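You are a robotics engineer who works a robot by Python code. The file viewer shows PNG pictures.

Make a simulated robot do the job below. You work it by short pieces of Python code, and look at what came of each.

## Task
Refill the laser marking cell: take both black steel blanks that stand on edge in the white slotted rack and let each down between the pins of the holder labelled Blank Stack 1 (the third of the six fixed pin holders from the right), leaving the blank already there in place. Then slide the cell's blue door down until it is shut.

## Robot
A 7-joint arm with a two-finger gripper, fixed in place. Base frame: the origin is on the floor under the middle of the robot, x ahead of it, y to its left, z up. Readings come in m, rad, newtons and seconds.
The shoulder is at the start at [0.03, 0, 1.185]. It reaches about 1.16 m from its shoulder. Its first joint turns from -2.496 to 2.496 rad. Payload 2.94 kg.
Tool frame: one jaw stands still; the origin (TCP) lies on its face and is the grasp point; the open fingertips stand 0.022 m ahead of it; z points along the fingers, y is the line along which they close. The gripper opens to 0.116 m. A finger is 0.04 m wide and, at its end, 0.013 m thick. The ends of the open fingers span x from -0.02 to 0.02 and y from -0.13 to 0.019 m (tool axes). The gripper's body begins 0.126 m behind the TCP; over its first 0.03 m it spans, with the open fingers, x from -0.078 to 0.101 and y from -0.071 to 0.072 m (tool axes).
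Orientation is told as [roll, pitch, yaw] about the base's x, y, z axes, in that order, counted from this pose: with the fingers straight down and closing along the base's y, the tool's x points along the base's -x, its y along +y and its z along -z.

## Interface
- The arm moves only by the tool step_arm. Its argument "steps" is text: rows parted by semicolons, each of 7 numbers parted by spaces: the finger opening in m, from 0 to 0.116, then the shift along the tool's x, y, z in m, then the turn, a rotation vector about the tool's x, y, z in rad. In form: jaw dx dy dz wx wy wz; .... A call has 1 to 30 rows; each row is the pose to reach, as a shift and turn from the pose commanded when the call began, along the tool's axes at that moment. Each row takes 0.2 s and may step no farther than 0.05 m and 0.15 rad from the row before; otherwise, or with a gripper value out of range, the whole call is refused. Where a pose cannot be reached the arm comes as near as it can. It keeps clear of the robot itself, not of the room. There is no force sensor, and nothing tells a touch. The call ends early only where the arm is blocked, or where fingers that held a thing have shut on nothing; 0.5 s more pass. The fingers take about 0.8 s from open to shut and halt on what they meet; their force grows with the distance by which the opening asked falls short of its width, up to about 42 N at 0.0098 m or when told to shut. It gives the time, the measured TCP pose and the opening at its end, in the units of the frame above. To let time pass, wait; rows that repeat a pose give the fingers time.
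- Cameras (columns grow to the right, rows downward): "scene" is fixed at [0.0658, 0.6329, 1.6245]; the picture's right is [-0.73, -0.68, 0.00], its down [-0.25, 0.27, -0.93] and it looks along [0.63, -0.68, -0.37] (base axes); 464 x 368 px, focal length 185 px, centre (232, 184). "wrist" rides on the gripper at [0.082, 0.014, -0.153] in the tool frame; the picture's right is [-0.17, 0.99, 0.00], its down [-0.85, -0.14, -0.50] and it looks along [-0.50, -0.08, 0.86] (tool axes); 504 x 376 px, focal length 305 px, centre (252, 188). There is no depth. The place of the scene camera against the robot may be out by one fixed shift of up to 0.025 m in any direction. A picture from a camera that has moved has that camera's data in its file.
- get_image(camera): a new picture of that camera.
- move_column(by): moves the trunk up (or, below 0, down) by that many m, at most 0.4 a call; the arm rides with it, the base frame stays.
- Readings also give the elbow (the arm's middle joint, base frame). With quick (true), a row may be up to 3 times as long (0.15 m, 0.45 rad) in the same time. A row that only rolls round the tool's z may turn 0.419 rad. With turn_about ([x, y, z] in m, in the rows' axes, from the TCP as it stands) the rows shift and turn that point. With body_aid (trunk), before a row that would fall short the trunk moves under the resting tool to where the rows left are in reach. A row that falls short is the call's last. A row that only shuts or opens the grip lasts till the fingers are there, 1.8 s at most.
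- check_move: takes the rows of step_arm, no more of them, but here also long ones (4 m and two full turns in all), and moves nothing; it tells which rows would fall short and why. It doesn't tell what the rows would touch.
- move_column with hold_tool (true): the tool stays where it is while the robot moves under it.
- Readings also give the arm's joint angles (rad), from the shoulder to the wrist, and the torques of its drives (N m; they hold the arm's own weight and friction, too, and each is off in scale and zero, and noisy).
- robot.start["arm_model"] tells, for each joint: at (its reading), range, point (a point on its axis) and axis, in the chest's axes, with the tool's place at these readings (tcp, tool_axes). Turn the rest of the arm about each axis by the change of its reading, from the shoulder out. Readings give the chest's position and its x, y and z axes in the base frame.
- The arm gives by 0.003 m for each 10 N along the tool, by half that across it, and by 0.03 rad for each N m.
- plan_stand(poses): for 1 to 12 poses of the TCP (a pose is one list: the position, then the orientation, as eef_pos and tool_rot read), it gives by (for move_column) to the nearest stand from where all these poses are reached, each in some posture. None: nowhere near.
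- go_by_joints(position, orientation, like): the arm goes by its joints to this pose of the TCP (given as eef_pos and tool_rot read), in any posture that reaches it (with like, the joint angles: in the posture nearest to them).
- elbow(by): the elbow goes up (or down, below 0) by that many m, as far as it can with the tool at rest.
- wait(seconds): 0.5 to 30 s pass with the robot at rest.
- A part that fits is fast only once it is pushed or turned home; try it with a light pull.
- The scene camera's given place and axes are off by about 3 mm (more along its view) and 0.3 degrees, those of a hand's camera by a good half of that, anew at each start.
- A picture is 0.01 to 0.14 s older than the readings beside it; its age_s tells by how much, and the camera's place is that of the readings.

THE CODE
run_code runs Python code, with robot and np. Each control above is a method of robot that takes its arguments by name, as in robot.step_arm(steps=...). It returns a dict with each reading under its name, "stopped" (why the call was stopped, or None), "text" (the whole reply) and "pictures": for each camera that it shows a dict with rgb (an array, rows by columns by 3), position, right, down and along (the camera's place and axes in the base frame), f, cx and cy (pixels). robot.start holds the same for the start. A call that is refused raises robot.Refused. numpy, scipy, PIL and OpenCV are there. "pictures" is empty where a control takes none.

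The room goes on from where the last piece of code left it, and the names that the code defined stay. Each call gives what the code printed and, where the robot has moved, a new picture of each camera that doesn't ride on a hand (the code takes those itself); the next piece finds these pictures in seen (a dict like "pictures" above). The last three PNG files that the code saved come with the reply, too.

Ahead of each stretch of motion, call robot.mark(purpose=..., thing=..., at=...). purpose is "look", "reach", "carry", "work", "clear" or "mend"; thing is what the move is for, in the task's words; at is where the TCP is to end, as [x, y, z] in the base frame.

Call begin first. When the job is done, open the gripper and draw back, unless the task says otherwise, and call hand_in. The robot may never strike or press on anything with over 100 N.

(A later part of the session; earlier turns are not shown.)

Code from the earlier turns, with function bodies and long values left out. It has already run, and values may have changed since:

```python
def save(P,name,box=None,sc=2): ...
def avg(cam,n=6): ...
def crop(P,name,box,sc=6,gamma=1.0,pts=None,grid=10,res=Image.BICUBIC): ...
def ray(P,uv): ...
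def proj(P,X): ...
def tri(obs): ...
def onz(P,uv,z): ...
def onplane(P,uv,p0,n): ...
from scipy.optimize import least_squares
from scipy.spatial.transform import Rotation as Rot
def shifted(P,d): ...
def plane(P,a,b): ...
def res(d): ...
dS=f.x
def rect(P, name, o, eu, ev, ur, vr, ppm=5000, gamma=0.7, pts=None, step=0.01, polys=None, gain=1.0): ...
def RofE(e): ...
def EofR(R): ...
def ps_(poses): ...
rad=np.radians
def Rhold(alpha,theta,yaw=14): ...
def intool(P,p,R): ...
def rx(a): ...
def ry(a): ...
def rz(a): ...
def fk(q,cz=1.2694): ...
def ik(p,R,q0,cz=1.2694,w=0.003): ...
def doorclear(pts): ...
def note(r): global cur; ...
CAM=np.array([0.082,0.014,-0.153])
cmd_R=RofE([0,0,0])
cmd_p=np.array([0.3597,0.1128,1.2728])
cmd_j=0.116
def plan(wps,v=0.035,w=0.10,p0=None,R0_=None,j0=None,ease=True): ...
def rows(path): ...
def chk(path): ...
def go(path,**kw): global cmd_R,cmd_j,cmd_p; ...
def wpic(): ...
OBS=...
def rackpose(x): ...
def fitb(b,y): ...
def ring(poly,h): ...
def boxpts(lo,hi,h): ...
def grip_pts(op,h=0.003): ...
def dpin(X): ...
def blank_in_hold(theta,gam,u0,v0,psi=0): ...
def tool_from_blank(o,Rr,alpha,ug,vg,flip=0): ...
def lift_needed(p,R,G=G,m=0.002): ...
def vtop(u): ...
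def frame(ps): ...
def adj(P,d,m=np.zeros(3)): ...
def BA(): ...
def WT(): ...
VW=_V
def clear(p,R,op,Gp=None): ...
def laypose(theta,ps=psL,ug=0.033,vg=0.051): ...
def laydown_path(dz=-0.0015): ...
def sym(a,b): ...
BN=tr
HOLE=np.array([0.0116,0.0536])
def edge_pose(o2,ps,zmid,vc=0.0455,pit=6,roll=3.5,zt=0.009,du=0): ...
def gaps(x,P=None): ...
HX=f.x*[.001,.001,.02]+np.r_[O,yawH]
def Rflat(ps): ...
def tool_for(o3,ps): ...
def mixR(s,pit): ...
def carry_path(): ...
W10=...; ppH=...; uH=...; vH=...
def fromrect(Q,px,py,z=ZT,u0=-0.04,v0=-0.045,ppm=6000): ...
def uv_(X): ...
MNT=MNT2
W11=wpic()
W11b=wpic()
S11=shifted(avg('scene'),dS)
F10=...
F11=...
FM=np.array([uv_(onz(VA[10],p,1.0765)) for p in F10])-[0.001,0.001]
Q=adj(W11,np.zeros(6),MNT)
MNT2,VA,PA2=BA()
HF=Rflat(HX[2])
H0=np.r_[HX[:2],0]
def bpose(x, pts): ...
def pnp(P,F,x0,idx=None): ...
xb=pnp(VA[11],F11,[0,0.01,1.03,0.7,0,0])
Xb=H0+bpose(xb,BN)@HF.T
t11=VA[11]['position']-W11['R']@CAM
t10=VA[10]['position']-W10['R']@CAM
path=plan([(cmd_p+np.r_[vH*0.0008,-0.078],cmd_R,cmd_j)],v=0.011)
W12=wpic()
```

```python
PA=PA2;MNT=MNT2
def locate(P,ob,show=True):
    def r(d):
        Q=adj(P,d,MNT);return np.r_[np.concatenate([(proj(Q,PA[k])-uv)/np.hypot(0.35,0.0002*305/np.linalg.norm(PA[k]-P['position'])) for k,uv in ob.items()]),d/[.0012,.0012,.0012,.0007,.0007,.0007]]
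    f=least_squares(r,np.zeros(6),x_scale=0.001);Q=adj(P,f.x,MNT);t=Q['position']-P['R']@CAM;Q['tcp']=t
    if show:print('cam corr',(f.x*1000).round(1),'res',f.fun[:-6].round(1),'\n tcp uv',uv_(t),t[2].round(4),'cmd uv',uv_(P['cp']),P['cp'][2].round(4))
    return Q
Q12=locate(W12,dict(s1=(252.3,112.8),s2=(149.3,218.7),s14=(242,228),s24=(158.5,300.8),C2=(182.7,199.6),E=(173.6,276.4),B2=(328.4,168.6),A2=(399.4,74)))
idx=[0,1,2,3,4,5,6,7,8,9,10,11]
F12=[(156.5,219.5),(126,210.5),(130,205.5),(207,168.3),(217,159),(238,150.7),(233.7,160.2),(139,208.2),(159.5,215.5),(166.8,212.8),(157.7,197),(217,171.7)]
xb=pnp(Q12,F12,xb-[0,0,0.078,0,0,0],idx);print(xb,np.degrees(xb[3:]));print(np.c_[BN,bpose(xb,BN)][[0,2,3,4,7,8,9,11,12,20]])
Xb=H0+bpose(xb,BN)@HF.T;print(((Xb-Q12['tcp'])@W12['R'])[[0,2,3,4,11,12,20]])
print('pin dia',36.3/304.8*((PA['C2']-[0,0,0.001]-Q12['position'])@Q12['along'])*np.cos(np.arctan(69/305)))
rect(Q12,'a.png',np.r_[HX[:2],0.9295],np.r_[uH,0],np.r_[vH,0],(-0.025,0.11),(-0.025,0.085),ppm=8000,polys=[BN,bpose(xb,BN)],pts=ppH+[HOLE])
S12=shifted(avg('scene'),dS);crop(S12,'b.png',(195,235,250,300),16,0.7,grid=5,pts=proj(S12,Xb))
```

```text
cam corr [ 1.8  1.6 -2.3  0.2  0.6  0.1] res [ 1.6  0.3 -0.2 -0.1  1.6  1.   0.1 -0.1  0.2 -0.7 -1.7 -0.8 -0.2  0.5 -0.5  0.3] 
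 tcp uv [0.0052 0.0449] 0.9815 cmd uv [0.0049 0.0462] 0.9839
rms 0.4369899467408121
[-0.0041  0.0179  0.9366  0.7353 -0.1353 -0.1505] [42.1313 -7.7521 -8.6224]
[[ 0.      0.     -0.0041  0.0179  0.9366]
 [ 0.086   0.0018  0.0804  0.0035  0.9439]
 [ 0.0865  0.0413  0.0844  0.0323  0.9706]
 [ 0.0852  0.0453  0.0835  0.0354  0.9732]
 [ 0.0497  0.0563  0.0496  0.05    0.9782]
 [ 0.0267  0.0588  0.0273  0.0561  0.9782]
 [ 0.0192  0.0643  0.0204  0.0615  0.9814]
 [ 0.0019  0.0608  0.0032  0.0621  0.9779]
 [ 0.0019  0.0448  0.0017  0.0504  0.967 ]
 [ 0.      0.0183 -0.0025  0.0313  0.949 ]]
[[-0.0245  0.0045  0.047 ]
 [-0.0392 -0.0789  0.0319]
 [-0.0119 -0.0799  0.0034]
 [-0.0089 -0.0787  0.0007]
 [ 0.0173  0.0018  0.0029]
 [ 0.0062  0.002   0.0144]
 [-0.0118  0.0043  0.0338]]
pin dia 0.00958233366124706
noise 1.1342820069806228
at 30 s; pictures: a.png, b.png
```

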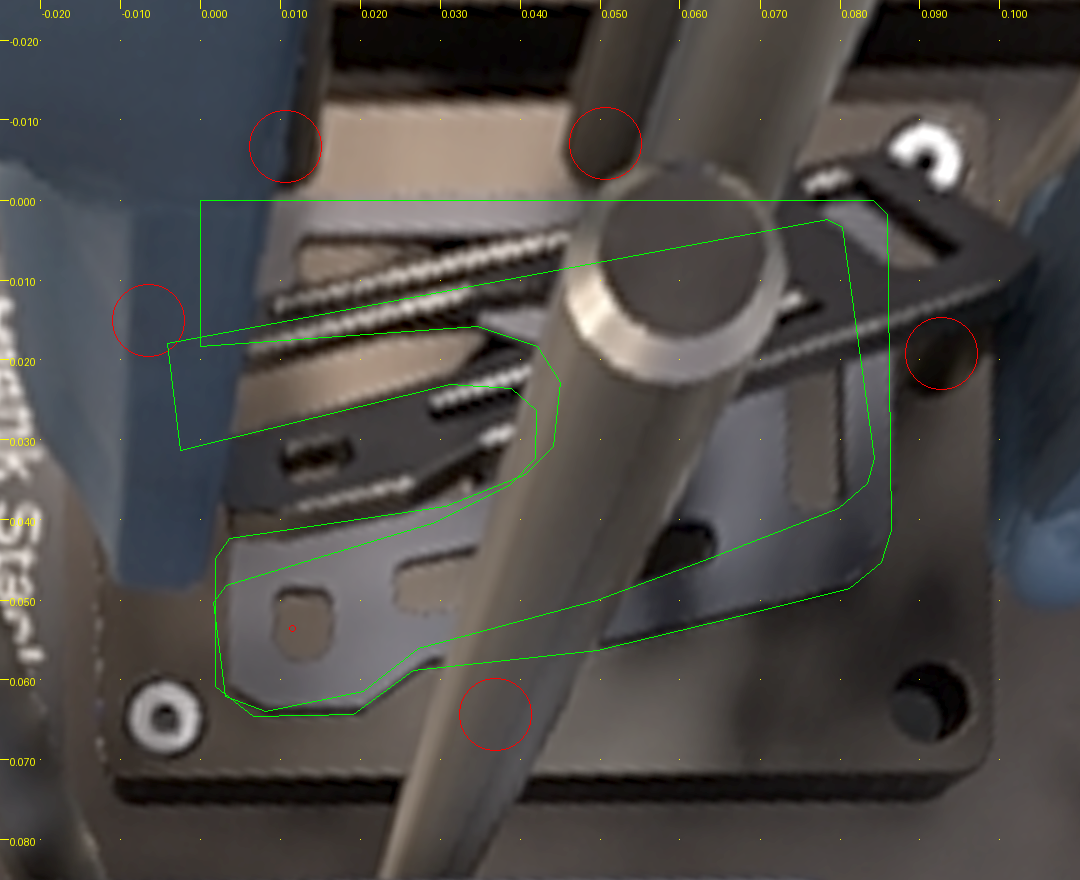

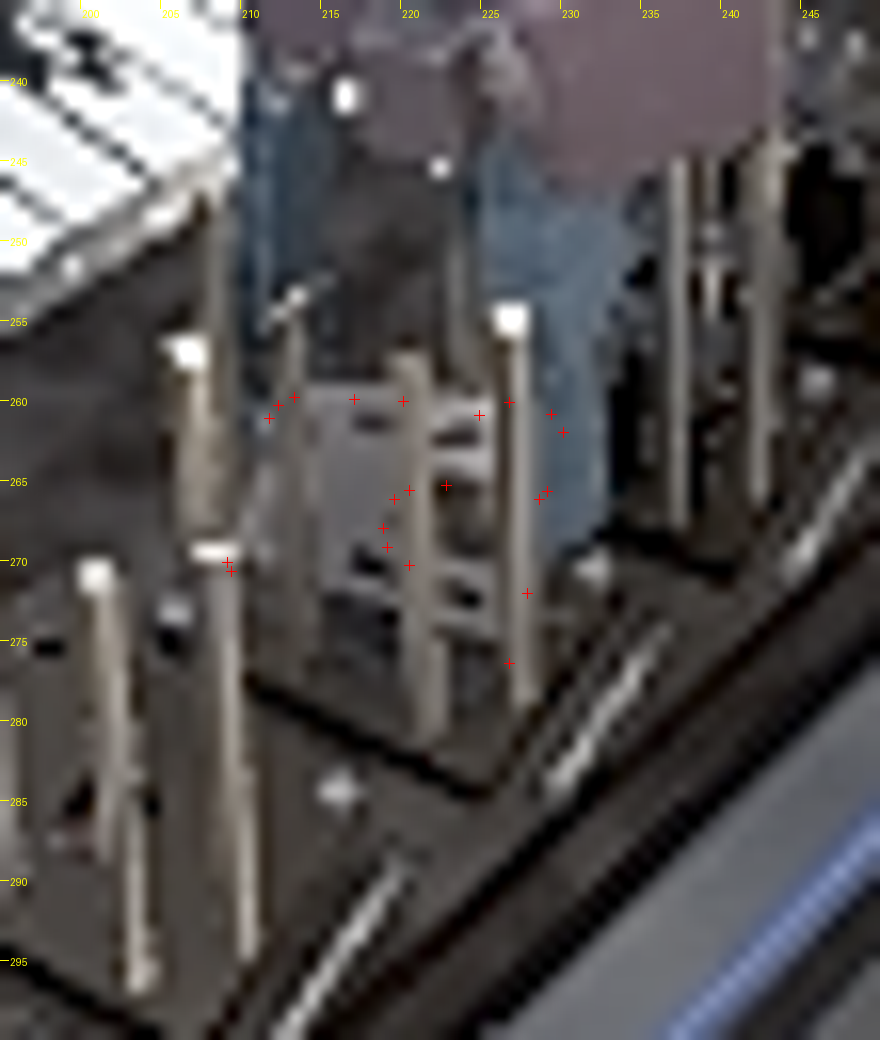

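```python
piv=H0+HF@np.array([0.003,0.062,0.978]);b12=Q12['tcp']-cmd_p;print(b12)
def about(ang,d):
    Rz=rz(rad(-ang));return piv+Rz@(cmd_p+b12-piv)-b12+HF@np.array(d),Rz@cmd_R,cmd_j
path=[about(1.5,[0,0,0]),about(4,[0,0,-0.001]),about(6,[-0.0003,-0.0005,-0.002]),about(6.5,[-0.0005,-0.001,-0.004])]
Gc=grip_pts(0.085)
print(clear(cmd_p+b12,cmd_R,0,Gc),[clear(p+b12,R,0,Gc)[0].round(4) for p,R,j in path],clear(path[-1][0]+b12-[0,0,0.021],path[-1][1],0.095))
t=chk(path);r=go(path);W13=wpic()
crop(W13,'a.png',(0,0,504,376),2.5,0.7,grid=20)
crop(W13,'b.png',(100,100,270,260),8,0.7,pts=F12)
```

```text
[ 0.      0.0013 -0.0024]
[0.0021 0.1326 0.0671 0.9537] [np.float64(0.0046), np.float64(0.0061), np.float64(0.0053), np.float64(0.0048)] [0.0048 0.1164 0.0674 0.9302]
4 rows; every row is in reach ; door clearance 0.18 q end [-0.18  0.23 -0.1   0.31  0.23  0.43 -1.48]
stopped None t 31.5 pos [0.53, 0.1786, 0.9806] rot [0.104, -0.054, 1.699] w 0.0768 
 q [-0.188, 0.223, -0.096, 0.321, 0.23, 0.426, -1.48] tau [0.21, -15.2, 1.3, -4.59, 0.17, -0.19, -0.16] chest [0.0024, -0.0002, 1.0687]
 cmd [0.5321 0.1794 0.9799] err mm [-2.1 -0.8  0.7] rot err [-0.003  0.002 -0.004]
noise 3.6147074375754835
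 tcp from cam - cmd mm [-1.4 -1.4 -2.6]
at 32 s; pictures: scene, a.png, b.png
```

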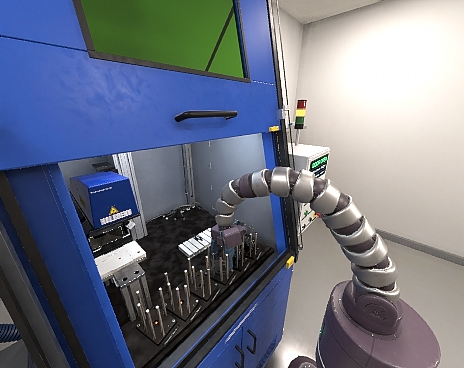

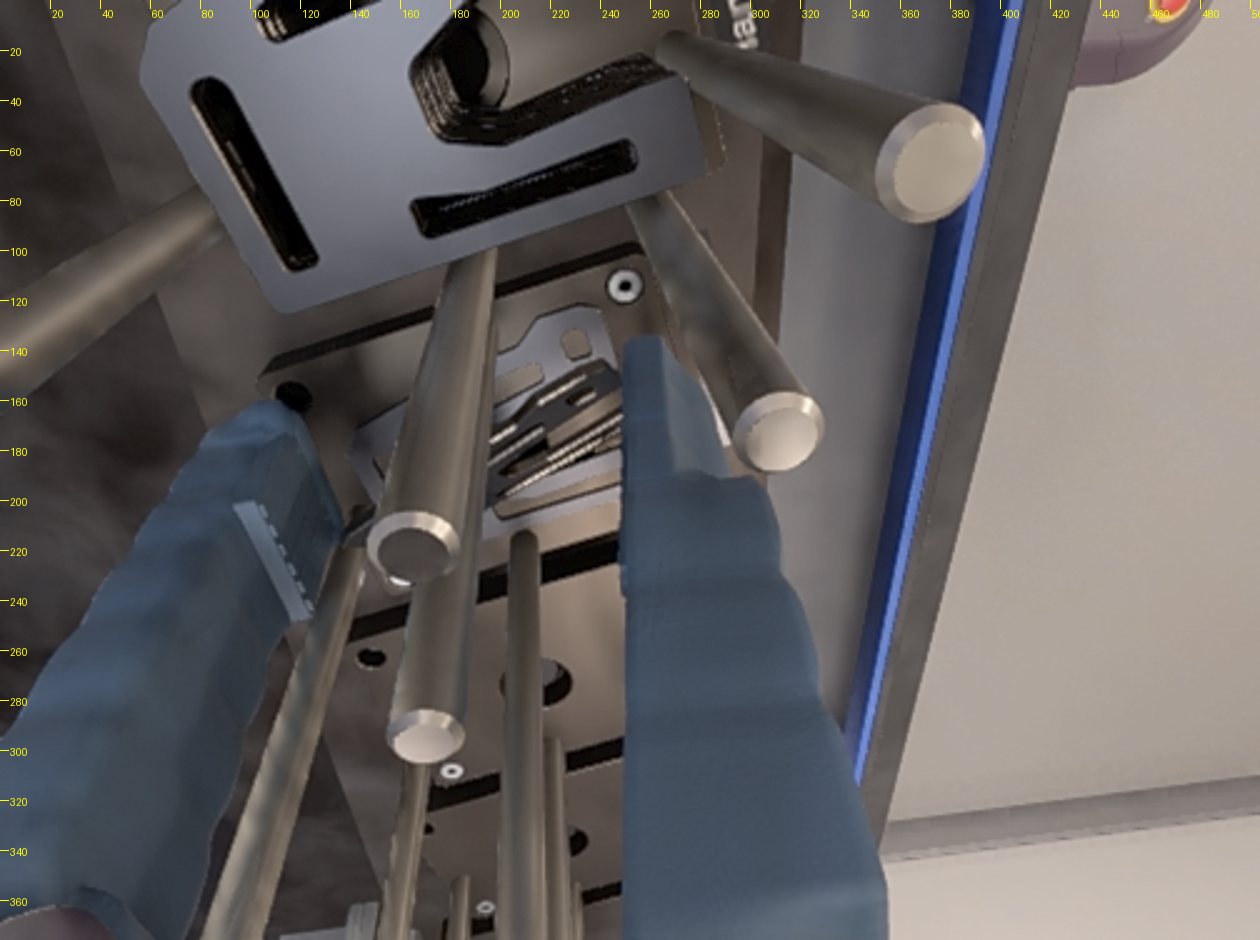

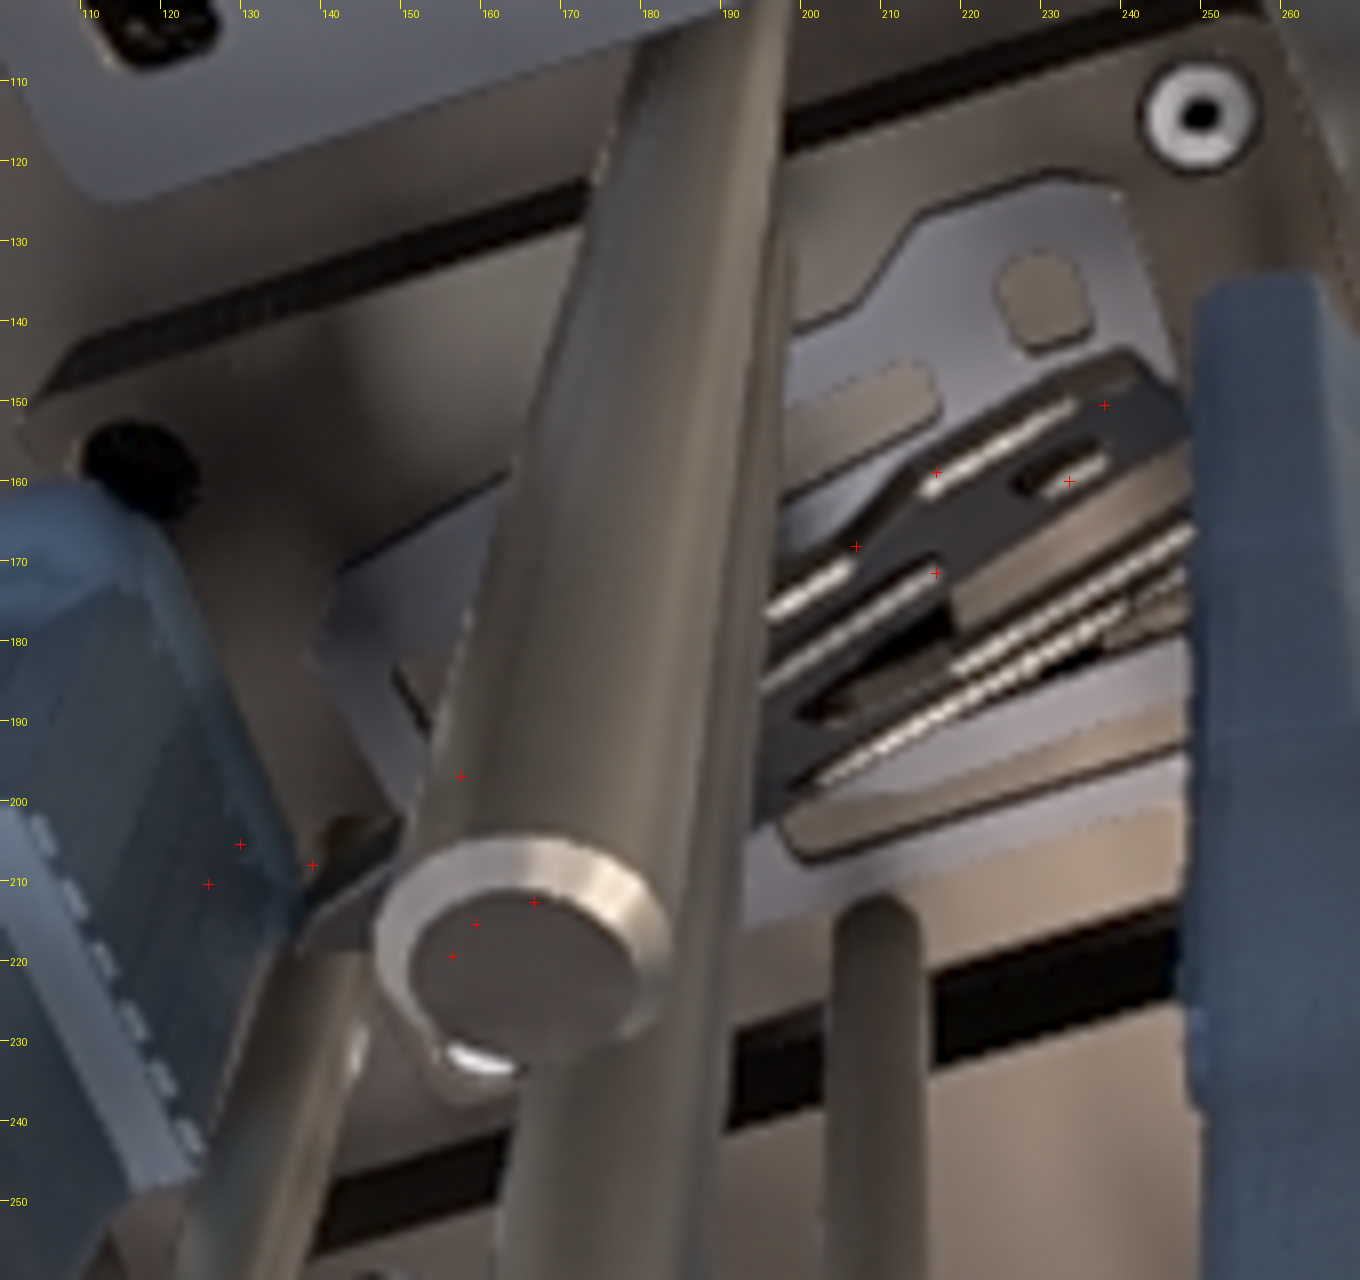

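```python
Q13=locate(W13,dict(s1=(250,114.3),s24=(180.8,308.5),C2=(165.7,222),E=(170.4,296.4),B2=(312.6,175),A2=(374,67.2)))
idx=[1,2,3,4,5,6,11,12]
F13=[(137,219),(139,215),(206.7,170.7),(215.8,161.7),(235.5,149.8),(233,158.7),(217.5,171.5),(198.5,198)]
xb13=pnp(Q13,F13,xb,idx);print(xb13,np.degrees(xb13[3:]));print(np.c_[BN,bpose(xb13,BN)][[0,2,3,4,7,8,9,11,12,20]])
Xb=H0+bpose(xb13,BN)@HF.T;print(((Xb-Q13['tcp'])@W13['R'])[[0,2,3,4,11,12,20]])
rect(Q13,'a.png',np.r_[HX[:2],0.9295],np.r_[uH,0],np.r_[vH,0],(-0.025,0.11),(-0.025,0.085),ppm=8000,polys=[BN,bpose(xb13,BN)],pts=ppH+[HOLE])
S13=shifted(avg('scene'),dS);crop(S13,'b.png',(195,235,250,300),16,0.7,grid=5,pts=proj(S13,Xb))
crop(W13,'c.png',(120,130,270,240),9,0.55,pts=proj(Q13,Xb))
```

```text
cam corr [ 0.5  1.3 -0.3 -0.2  0.3 -0.1] res [ 0.9 -0.4  0.1 -0.5  0.  -0.7 -1.   0.2  0.2  0.3 -0.   0.8] 
 tcp uv [0.0055 0.0454] 0.977 cmd uv [0.0063 0.0455] 0.9799
rms 0.5155808045281657
[-0.0049  0.0251  0.9287  0.8442 -0.1541 -0.1732] [48.3714 -8.8298 -9.9219]
[[ 0.      0.     -0.0049  0.0251  0.9287]
 [ 0.086   0.0018  0.0791  0.008   0.9358]
 [ 0.0865  0.0413  0.0831  0.0336  0.9655]
 [ 0.0852  0.0453  0.0822  0.0365  0.9685]
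 [ 0.0497  0.0563  0.0486  0.0512  0.9744]
 [ 0.0267  0.0588  0.0264  0.0578  0.9747]
 [ 0.0192  0.0643  0.0196  0.0629  0.9784]
 [ 0.0019  0.0608  0.0024  0.0643  0.9746]
 [ 0.0019  0.0448  0.001   0.0539  0.9625]
 [ 0.      0.0183 -0.0033  0.037   0.9425]]
[[-0.0163  0.0075  0.0503]
 [-0.0436 -0.0728  0.0363]
 [-0.0203 -0.0766  0.0046]
 [-0.0175 -0.0758  0.0016]
 [ 0.0192  0.0006  0.0014]
 [ 0.0097  0.002   0.0142]
 [-0.0054  0.006   0.0357]]
noise 1.1348940384116522
at 32 s; pictures: a.png, b.png, c.png
```

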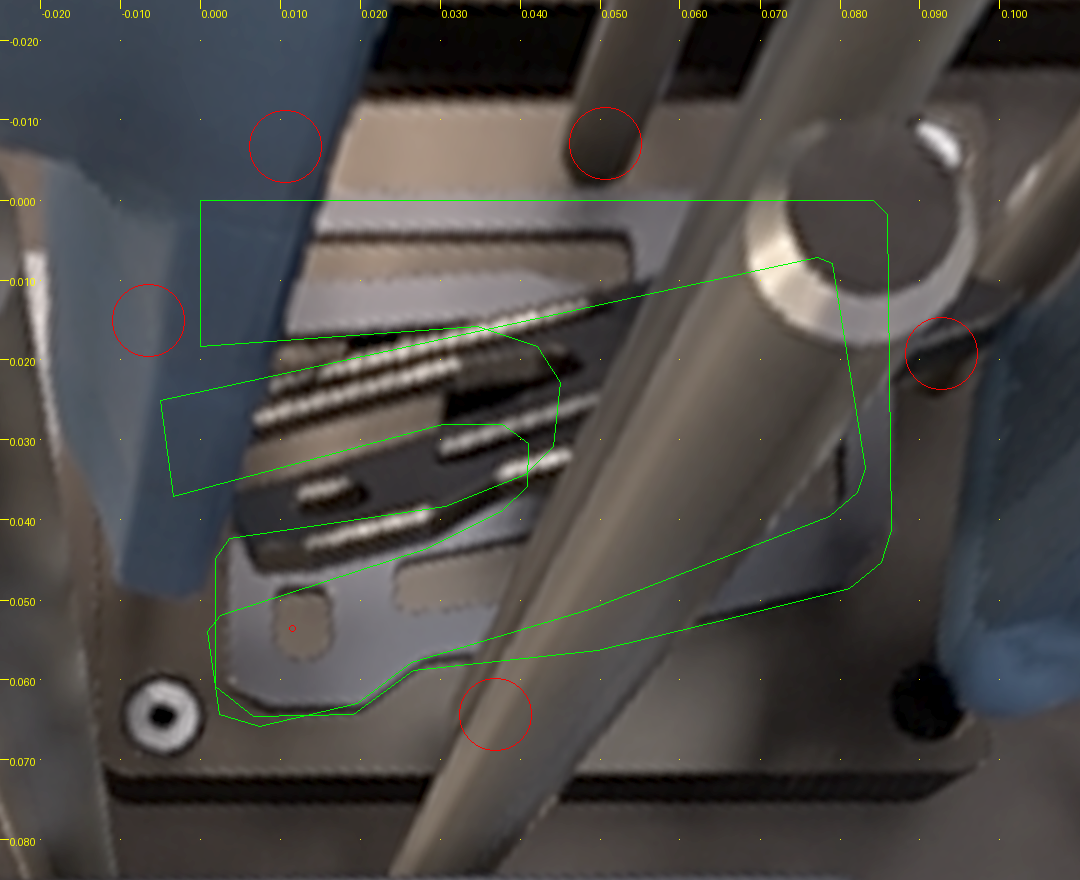

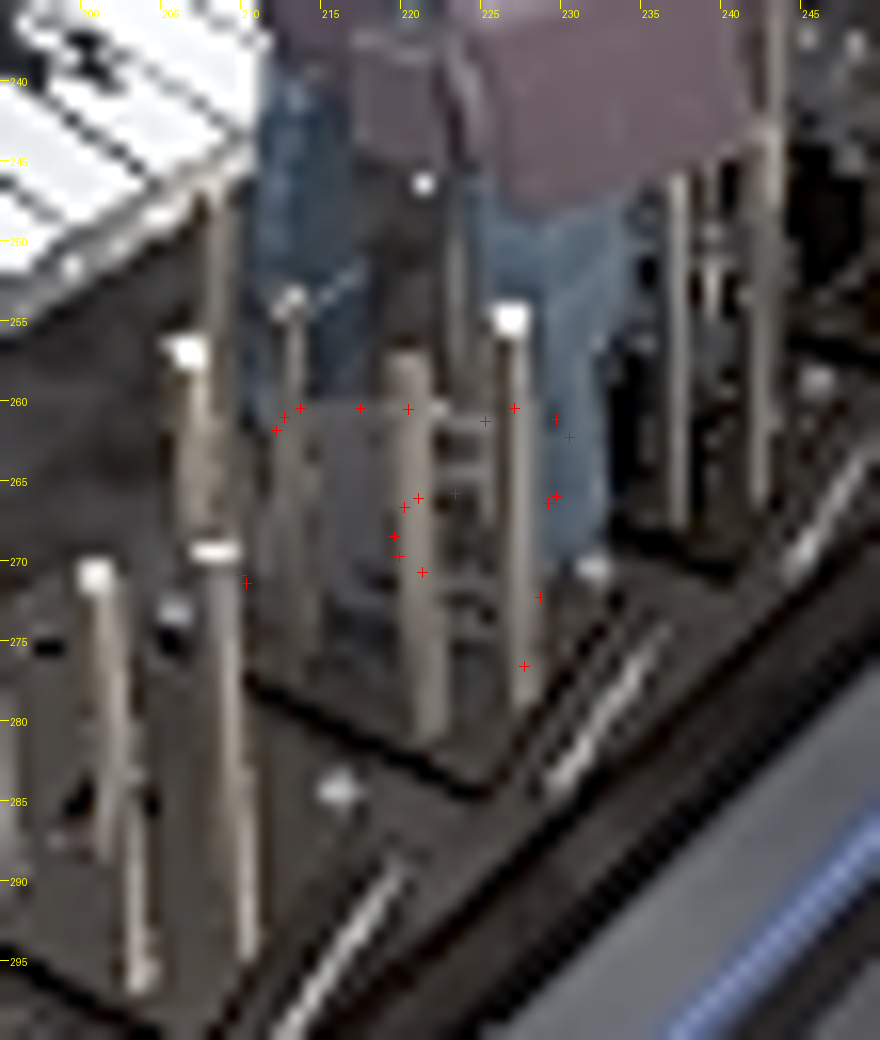

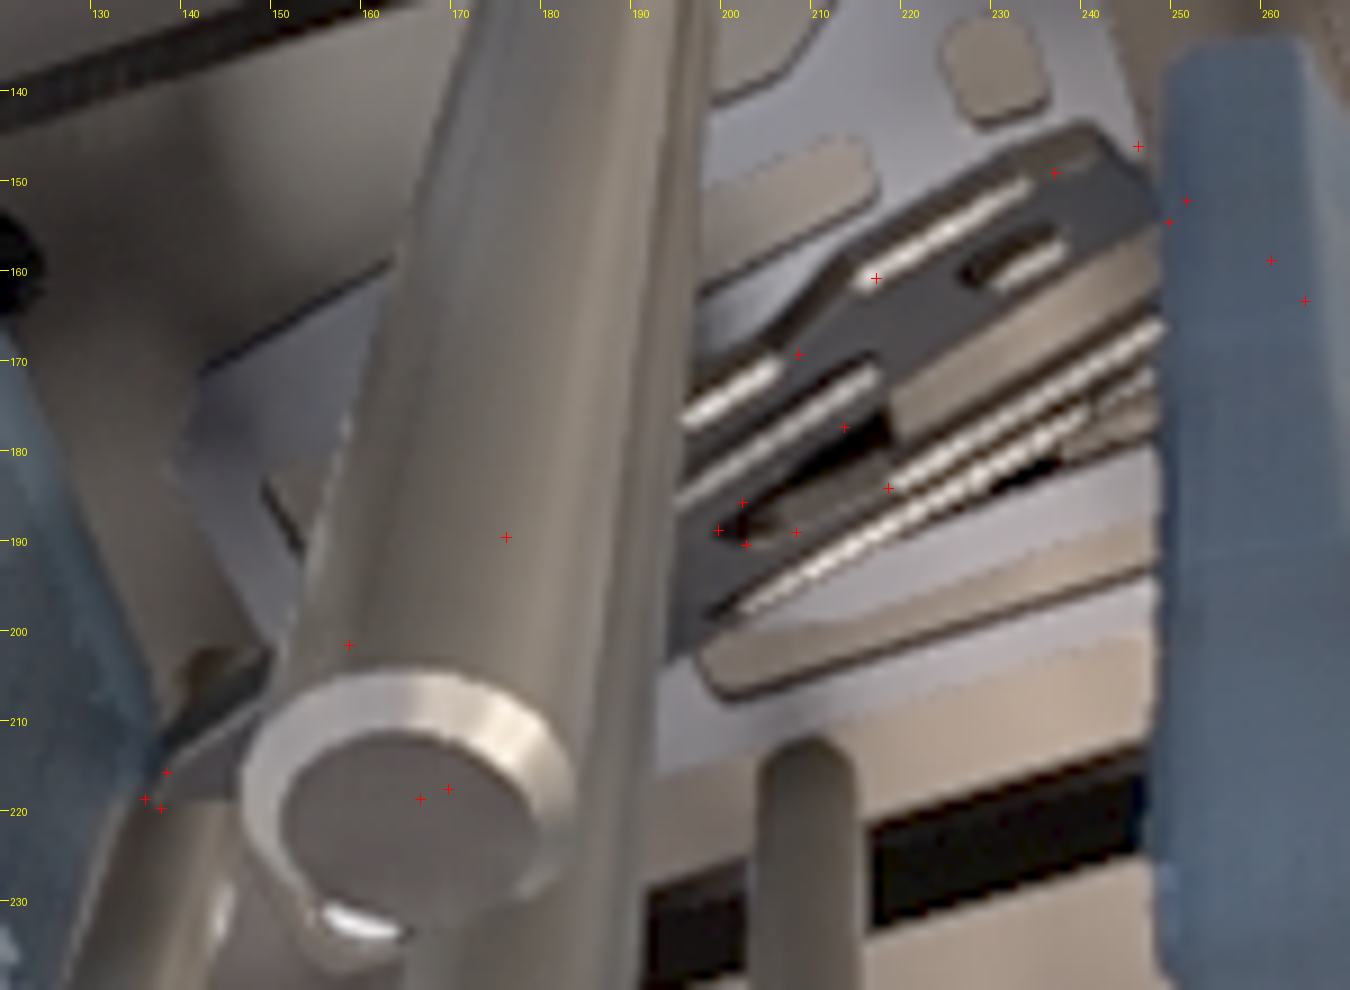

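```python
r=go([(cmd_p+np.r_[uH*du,0],cmd_R,j) for du,j in((0.001,0.081),(0.002,0.085),(0.003,0.090),(0.003,0.094))]);W14=wpic()
crop(W14,'a.png',(0,0,504,376),2.5,0.7,grid=20)
crop(W14,'b.png',(100,100,270,260),8,0.6,pts=F13)
S14=shifted(avg('scene'),dS);crop(S14,'c.png',(195,235,250,300),16,0.7,grid=5)
```

```text
stopped None t 32.4 pos [0.5342, 0.1799, 0.9816] rot [0.104, -0.052, 1.7] w 0.0938 
 q [-0.187, 0.229, -0.098, 0.312, 0.229, 0.433, -1.471] tau [0.76, -15.53, 1.72, -4.61, 0.13, -0.72, -0.12] chest [0.0024, -0.0002, 1.0687]
 cmd [0.535  0.1801 0.9799] err mm [-0.8 -0.2  1.7] rot err [-0.005  0.001 -0.003]
noise 4.105762792768343
 tcp from cam - cmd mm [-1.  -0.4  0.1]
noise 1.1353928372669286
at 32 s; pictures: scene, a.png, b.png, c.png
```

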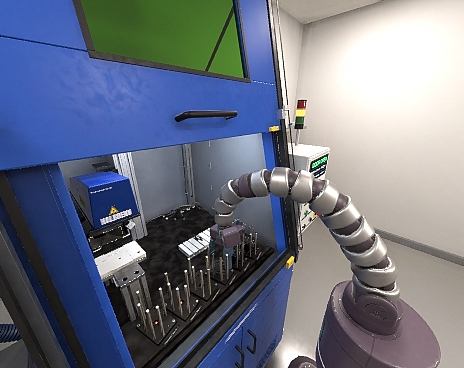

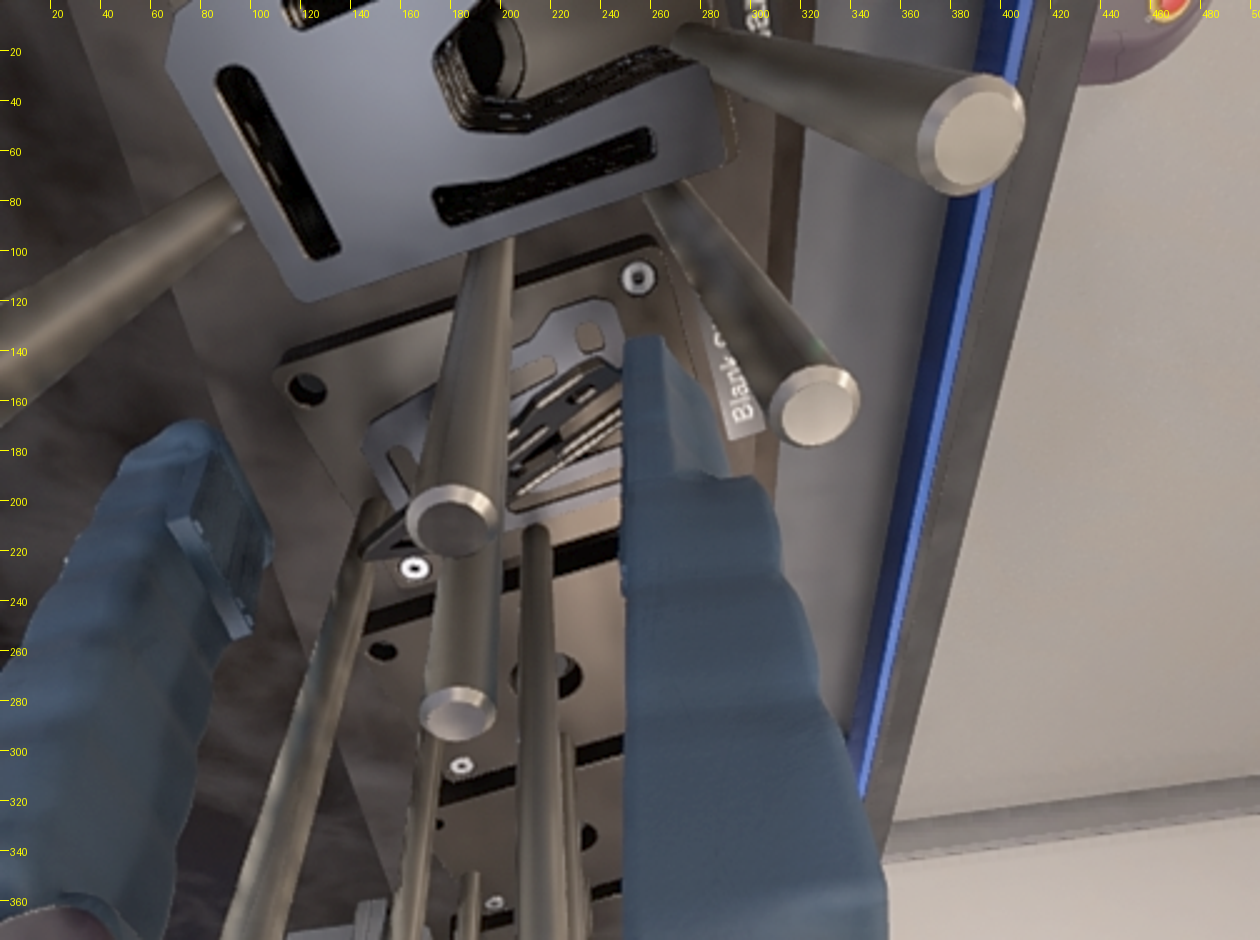

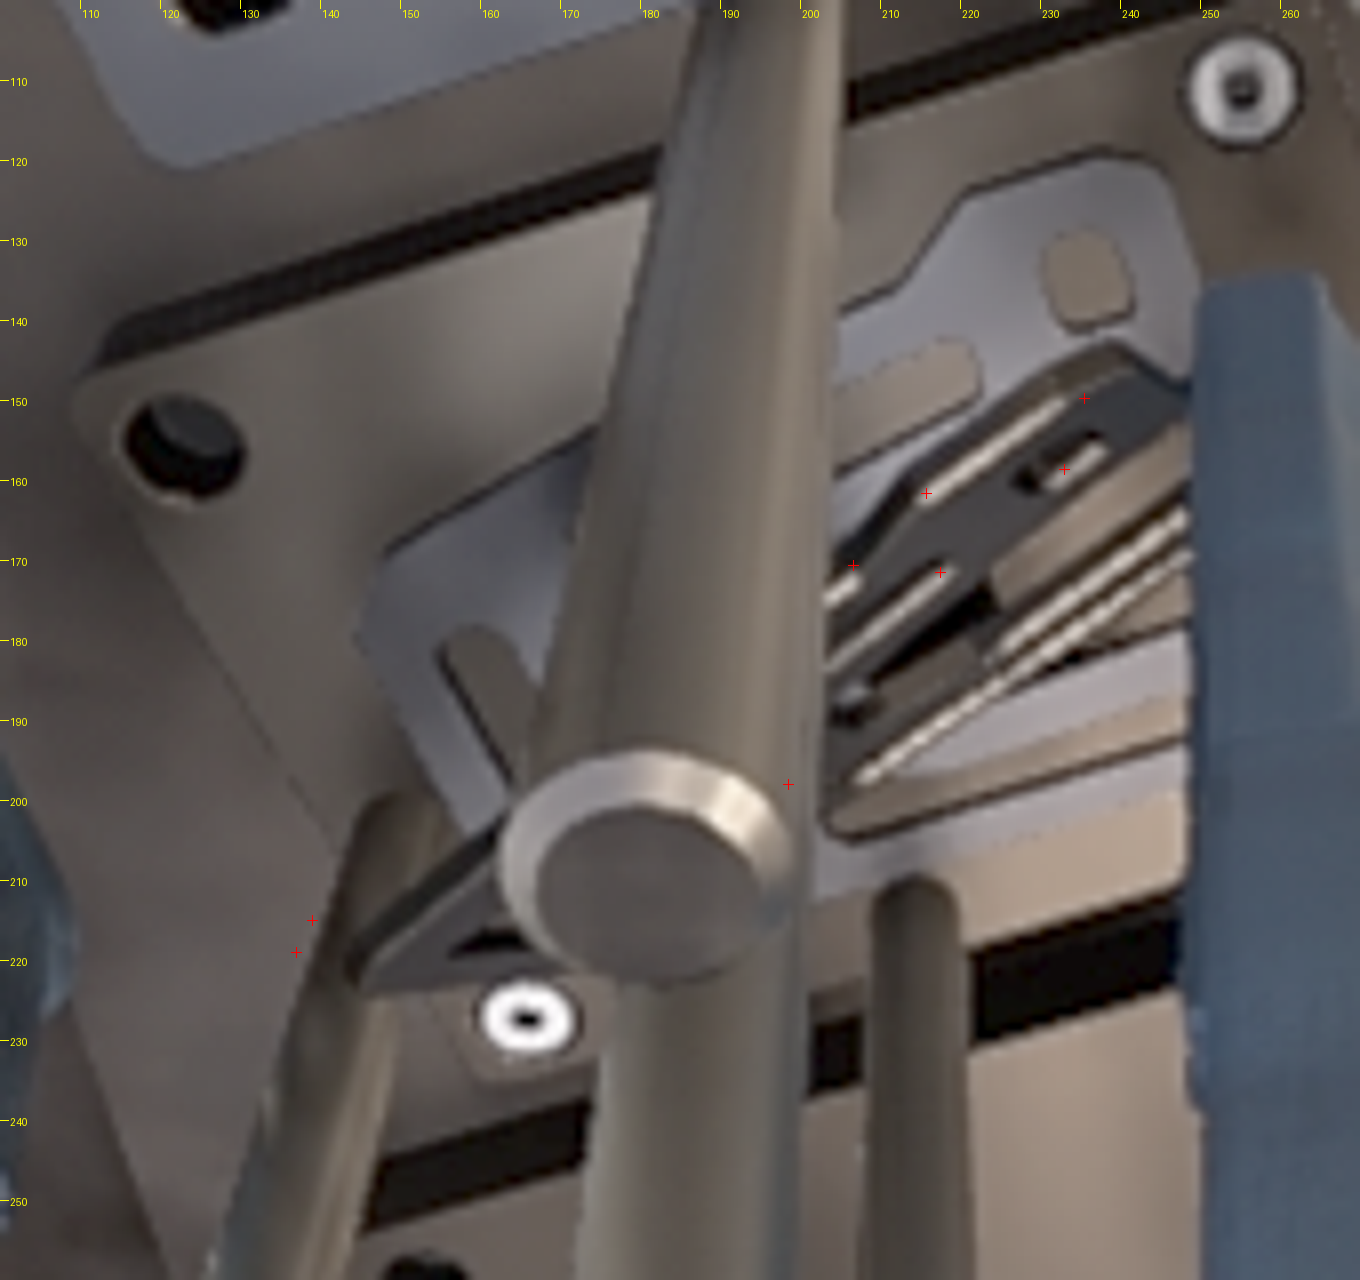

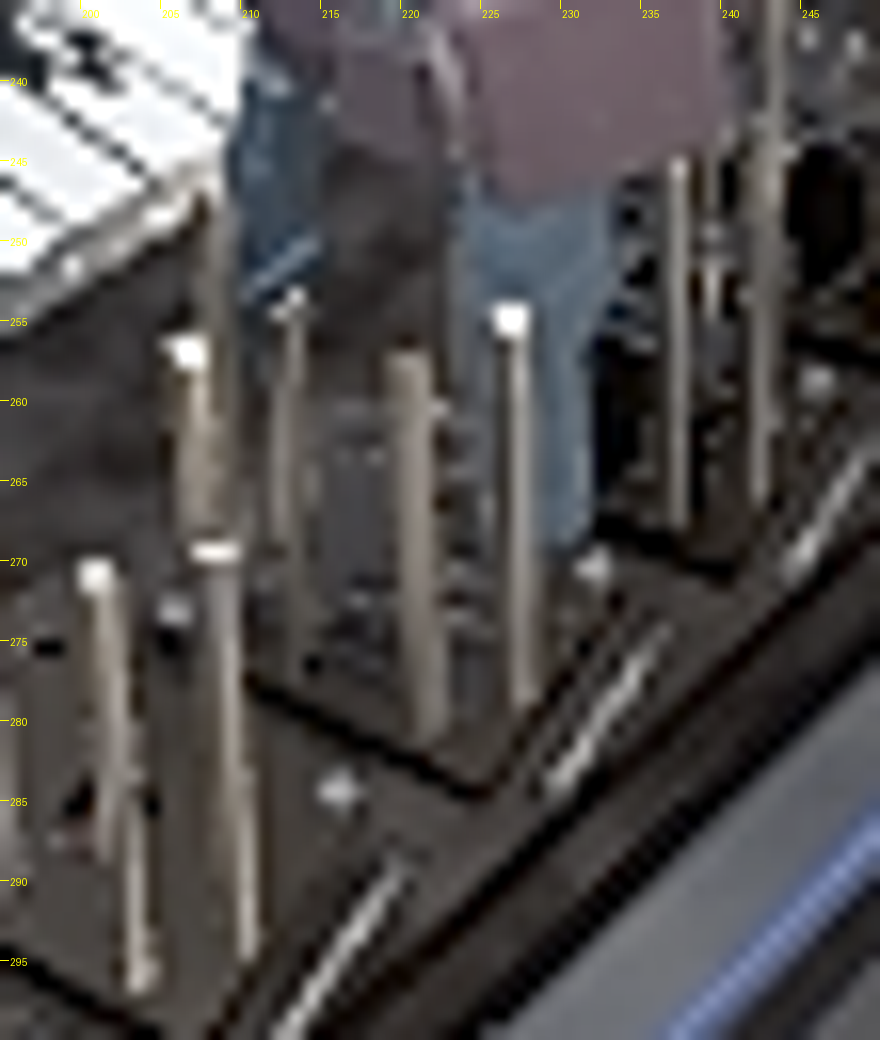

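```python
Q14=locate(W14,dict(s1=(255.3,111.2),s2=(165.9,227.3),s24=(184.8,306.2),C2=(181.2,212),E=(183.4,287.2),B2=(327.4,164.2),A2=(390.6,55.8)))
idx=[1,2,3,4,5,6,7,11,12]
F14=[(145,223.3),(147,219),(207.7,172.3),(215.5,162.5),(234,149.3),(232.5,158),(156,219.5),(219,171),(204,199)]
xb14=pnp(Q14,F14,xb13,idx);print(xb14,np.degrees(xb14[3:]));print(np.c_[BN,bpose(xb14,BN)][[0,2,3,4,7,8,9,11,12,20]])
Xb=H0+bpose(xb14,BN)@HF.T;print(((Xb-Q14['tcp'])@W14['R'])[[0,2,3,4,11,12,20]])
rect(Q14,'a.png',np.r_[HX[:2],0.9295],np.r_[uH,0],np.r_[vH,0],(-0.025,0.11),(-0.025,0.085),ppm=8000,polys=[BN,bpose(xb14,BN)],pts=ppH+[HOLE])
crop(W14,'c.png',(120,130,270,240),9,0.55,pts=proj(Q14,Xb))
```

```text
cam corr [ 1.6  1.3 -1.2  0.3  0.1 -0.2] res [ 1.3 -0.  -0.2 -0.1 -0.2  0.7  0.3 -1.5 -0.8  0.2 -0.   0.3 -0.3  0.7] 
 tcp uv [0.01   0.0448] 0.9787 cmd uv [0.0093 0.0455] 0.9799
rms 0.5141248840545446
[-0.0027  0.0253  0.9266  0.8438 -0.1928 -0.2503] [ 48.3485 -11.048  -14.3385]
[[ 0.      0.     -0.0027  0.0253  0.9266]
 [ 0.086   0.0018  0.0795  0.0011  0.9339]
 [ 0.0865  0.0413  0.0856  0.0262  0.9638]
 [ 0.0852  0.0453  0.0849  0.0291  0.9667]
 [ 0.0497  0.0563  0.0526  0.0466  0.9726]
 [ 0.0267  0.0588  0.031   0.0549  0.9729]
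 [ 0.0192  0.0643  0.0247  0.0606  0.9766]
 [ 0.0019  0.0608  0.0077  0.0635  0.9727]
 [ 0.0019  0.0448  0.0054  0.0533  0.9606]
 [ 0.      0.0183 -0.0002  0.0369  0.9404]]
[[-0.0152  0.0094  0.0542]
 [-0.0491 -0.0685  0.0405]
 [-0.0265 -0.0742  0.0086]
 [-0.0237 -0.0735  0.0056]
 [ 0.0191 -0.0004  0.005 ]
 [ 0.0099  0.0017  0.0179]
 [-0.0046  0.007   0.0395]]
at 32 s; pictures: a.png, c.png
```

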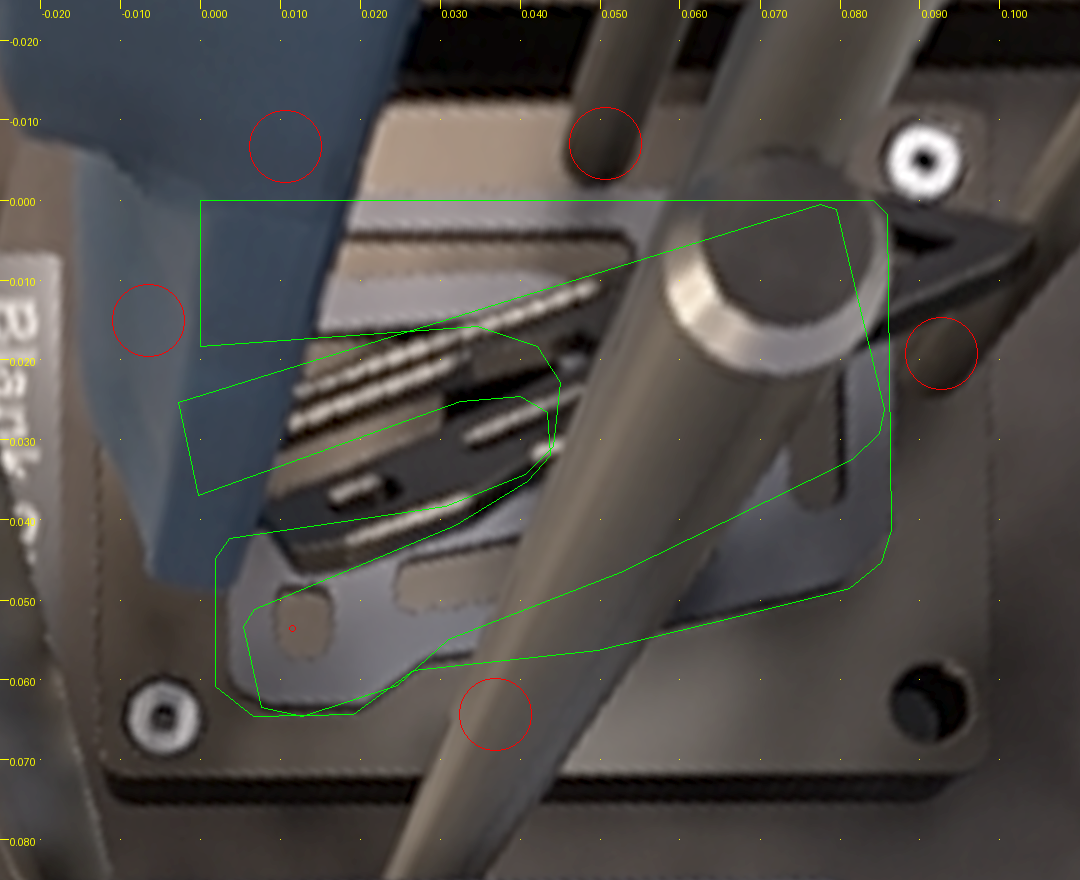

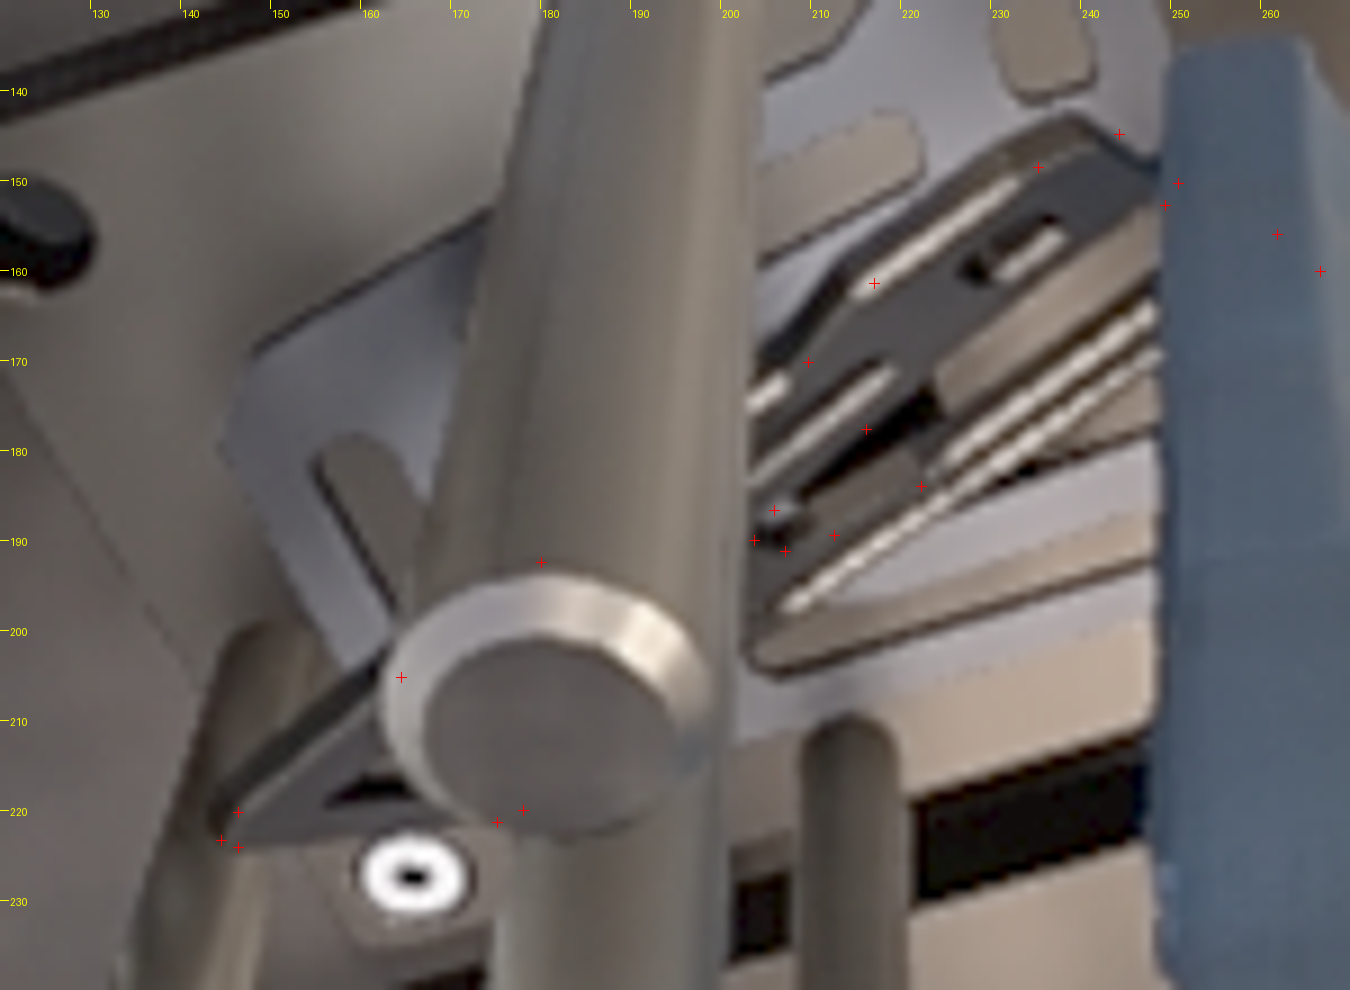

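```python
def hmove(steps,R=None):
    return [(cmd_p+HF@np.array(s[:3]),cmd_R if R is None else R,s[3]) for s in steps]
r=go(hmove([(-0.002,0.0003,0,0.098),(-0.006,0.0007,0,0.103),(-0.011,0.001,-0.002,0.108),(-0.014,0.0012,-0.006,0.112)]));W15=wpic()
crop(W15,'a.png',(0,0,504,376),2.5,0.7,grid=20)
crop(W15,'b.png',(90,100,270,260),7,0.6)
S15=shifted(avg('scene'),dS);crop(S15,'c.png',(195,235,250,300),16,0.7,grid=5)
```

```text
stopped None t 33.7 pos [0.5215, 0.1751, 0.9744] rot [0.101, -0.058, 1.7] w 0.1121 
 q [-0.195, 0.216, -0.089, 0.337, 0.23, 0.412, -1.492] tau [0.17, -15.12, 1.18, -3.83, 0.19, -0.25, -0.06] chest [0.0024, -0.0002, 1.0687]
 cmd [0.5217 0.1755 0.9739] err mm [-0.2 -0.4  0.5] rot err [ 0.001 -0.001 -0.003]
noise 1.456440373762237
 tcp from cam - cmd mm [-0.4 -0.8  0.3]
noise 1.1377499377488345
at 34 s; pictures: scene, a.png, b.png, c.png
```

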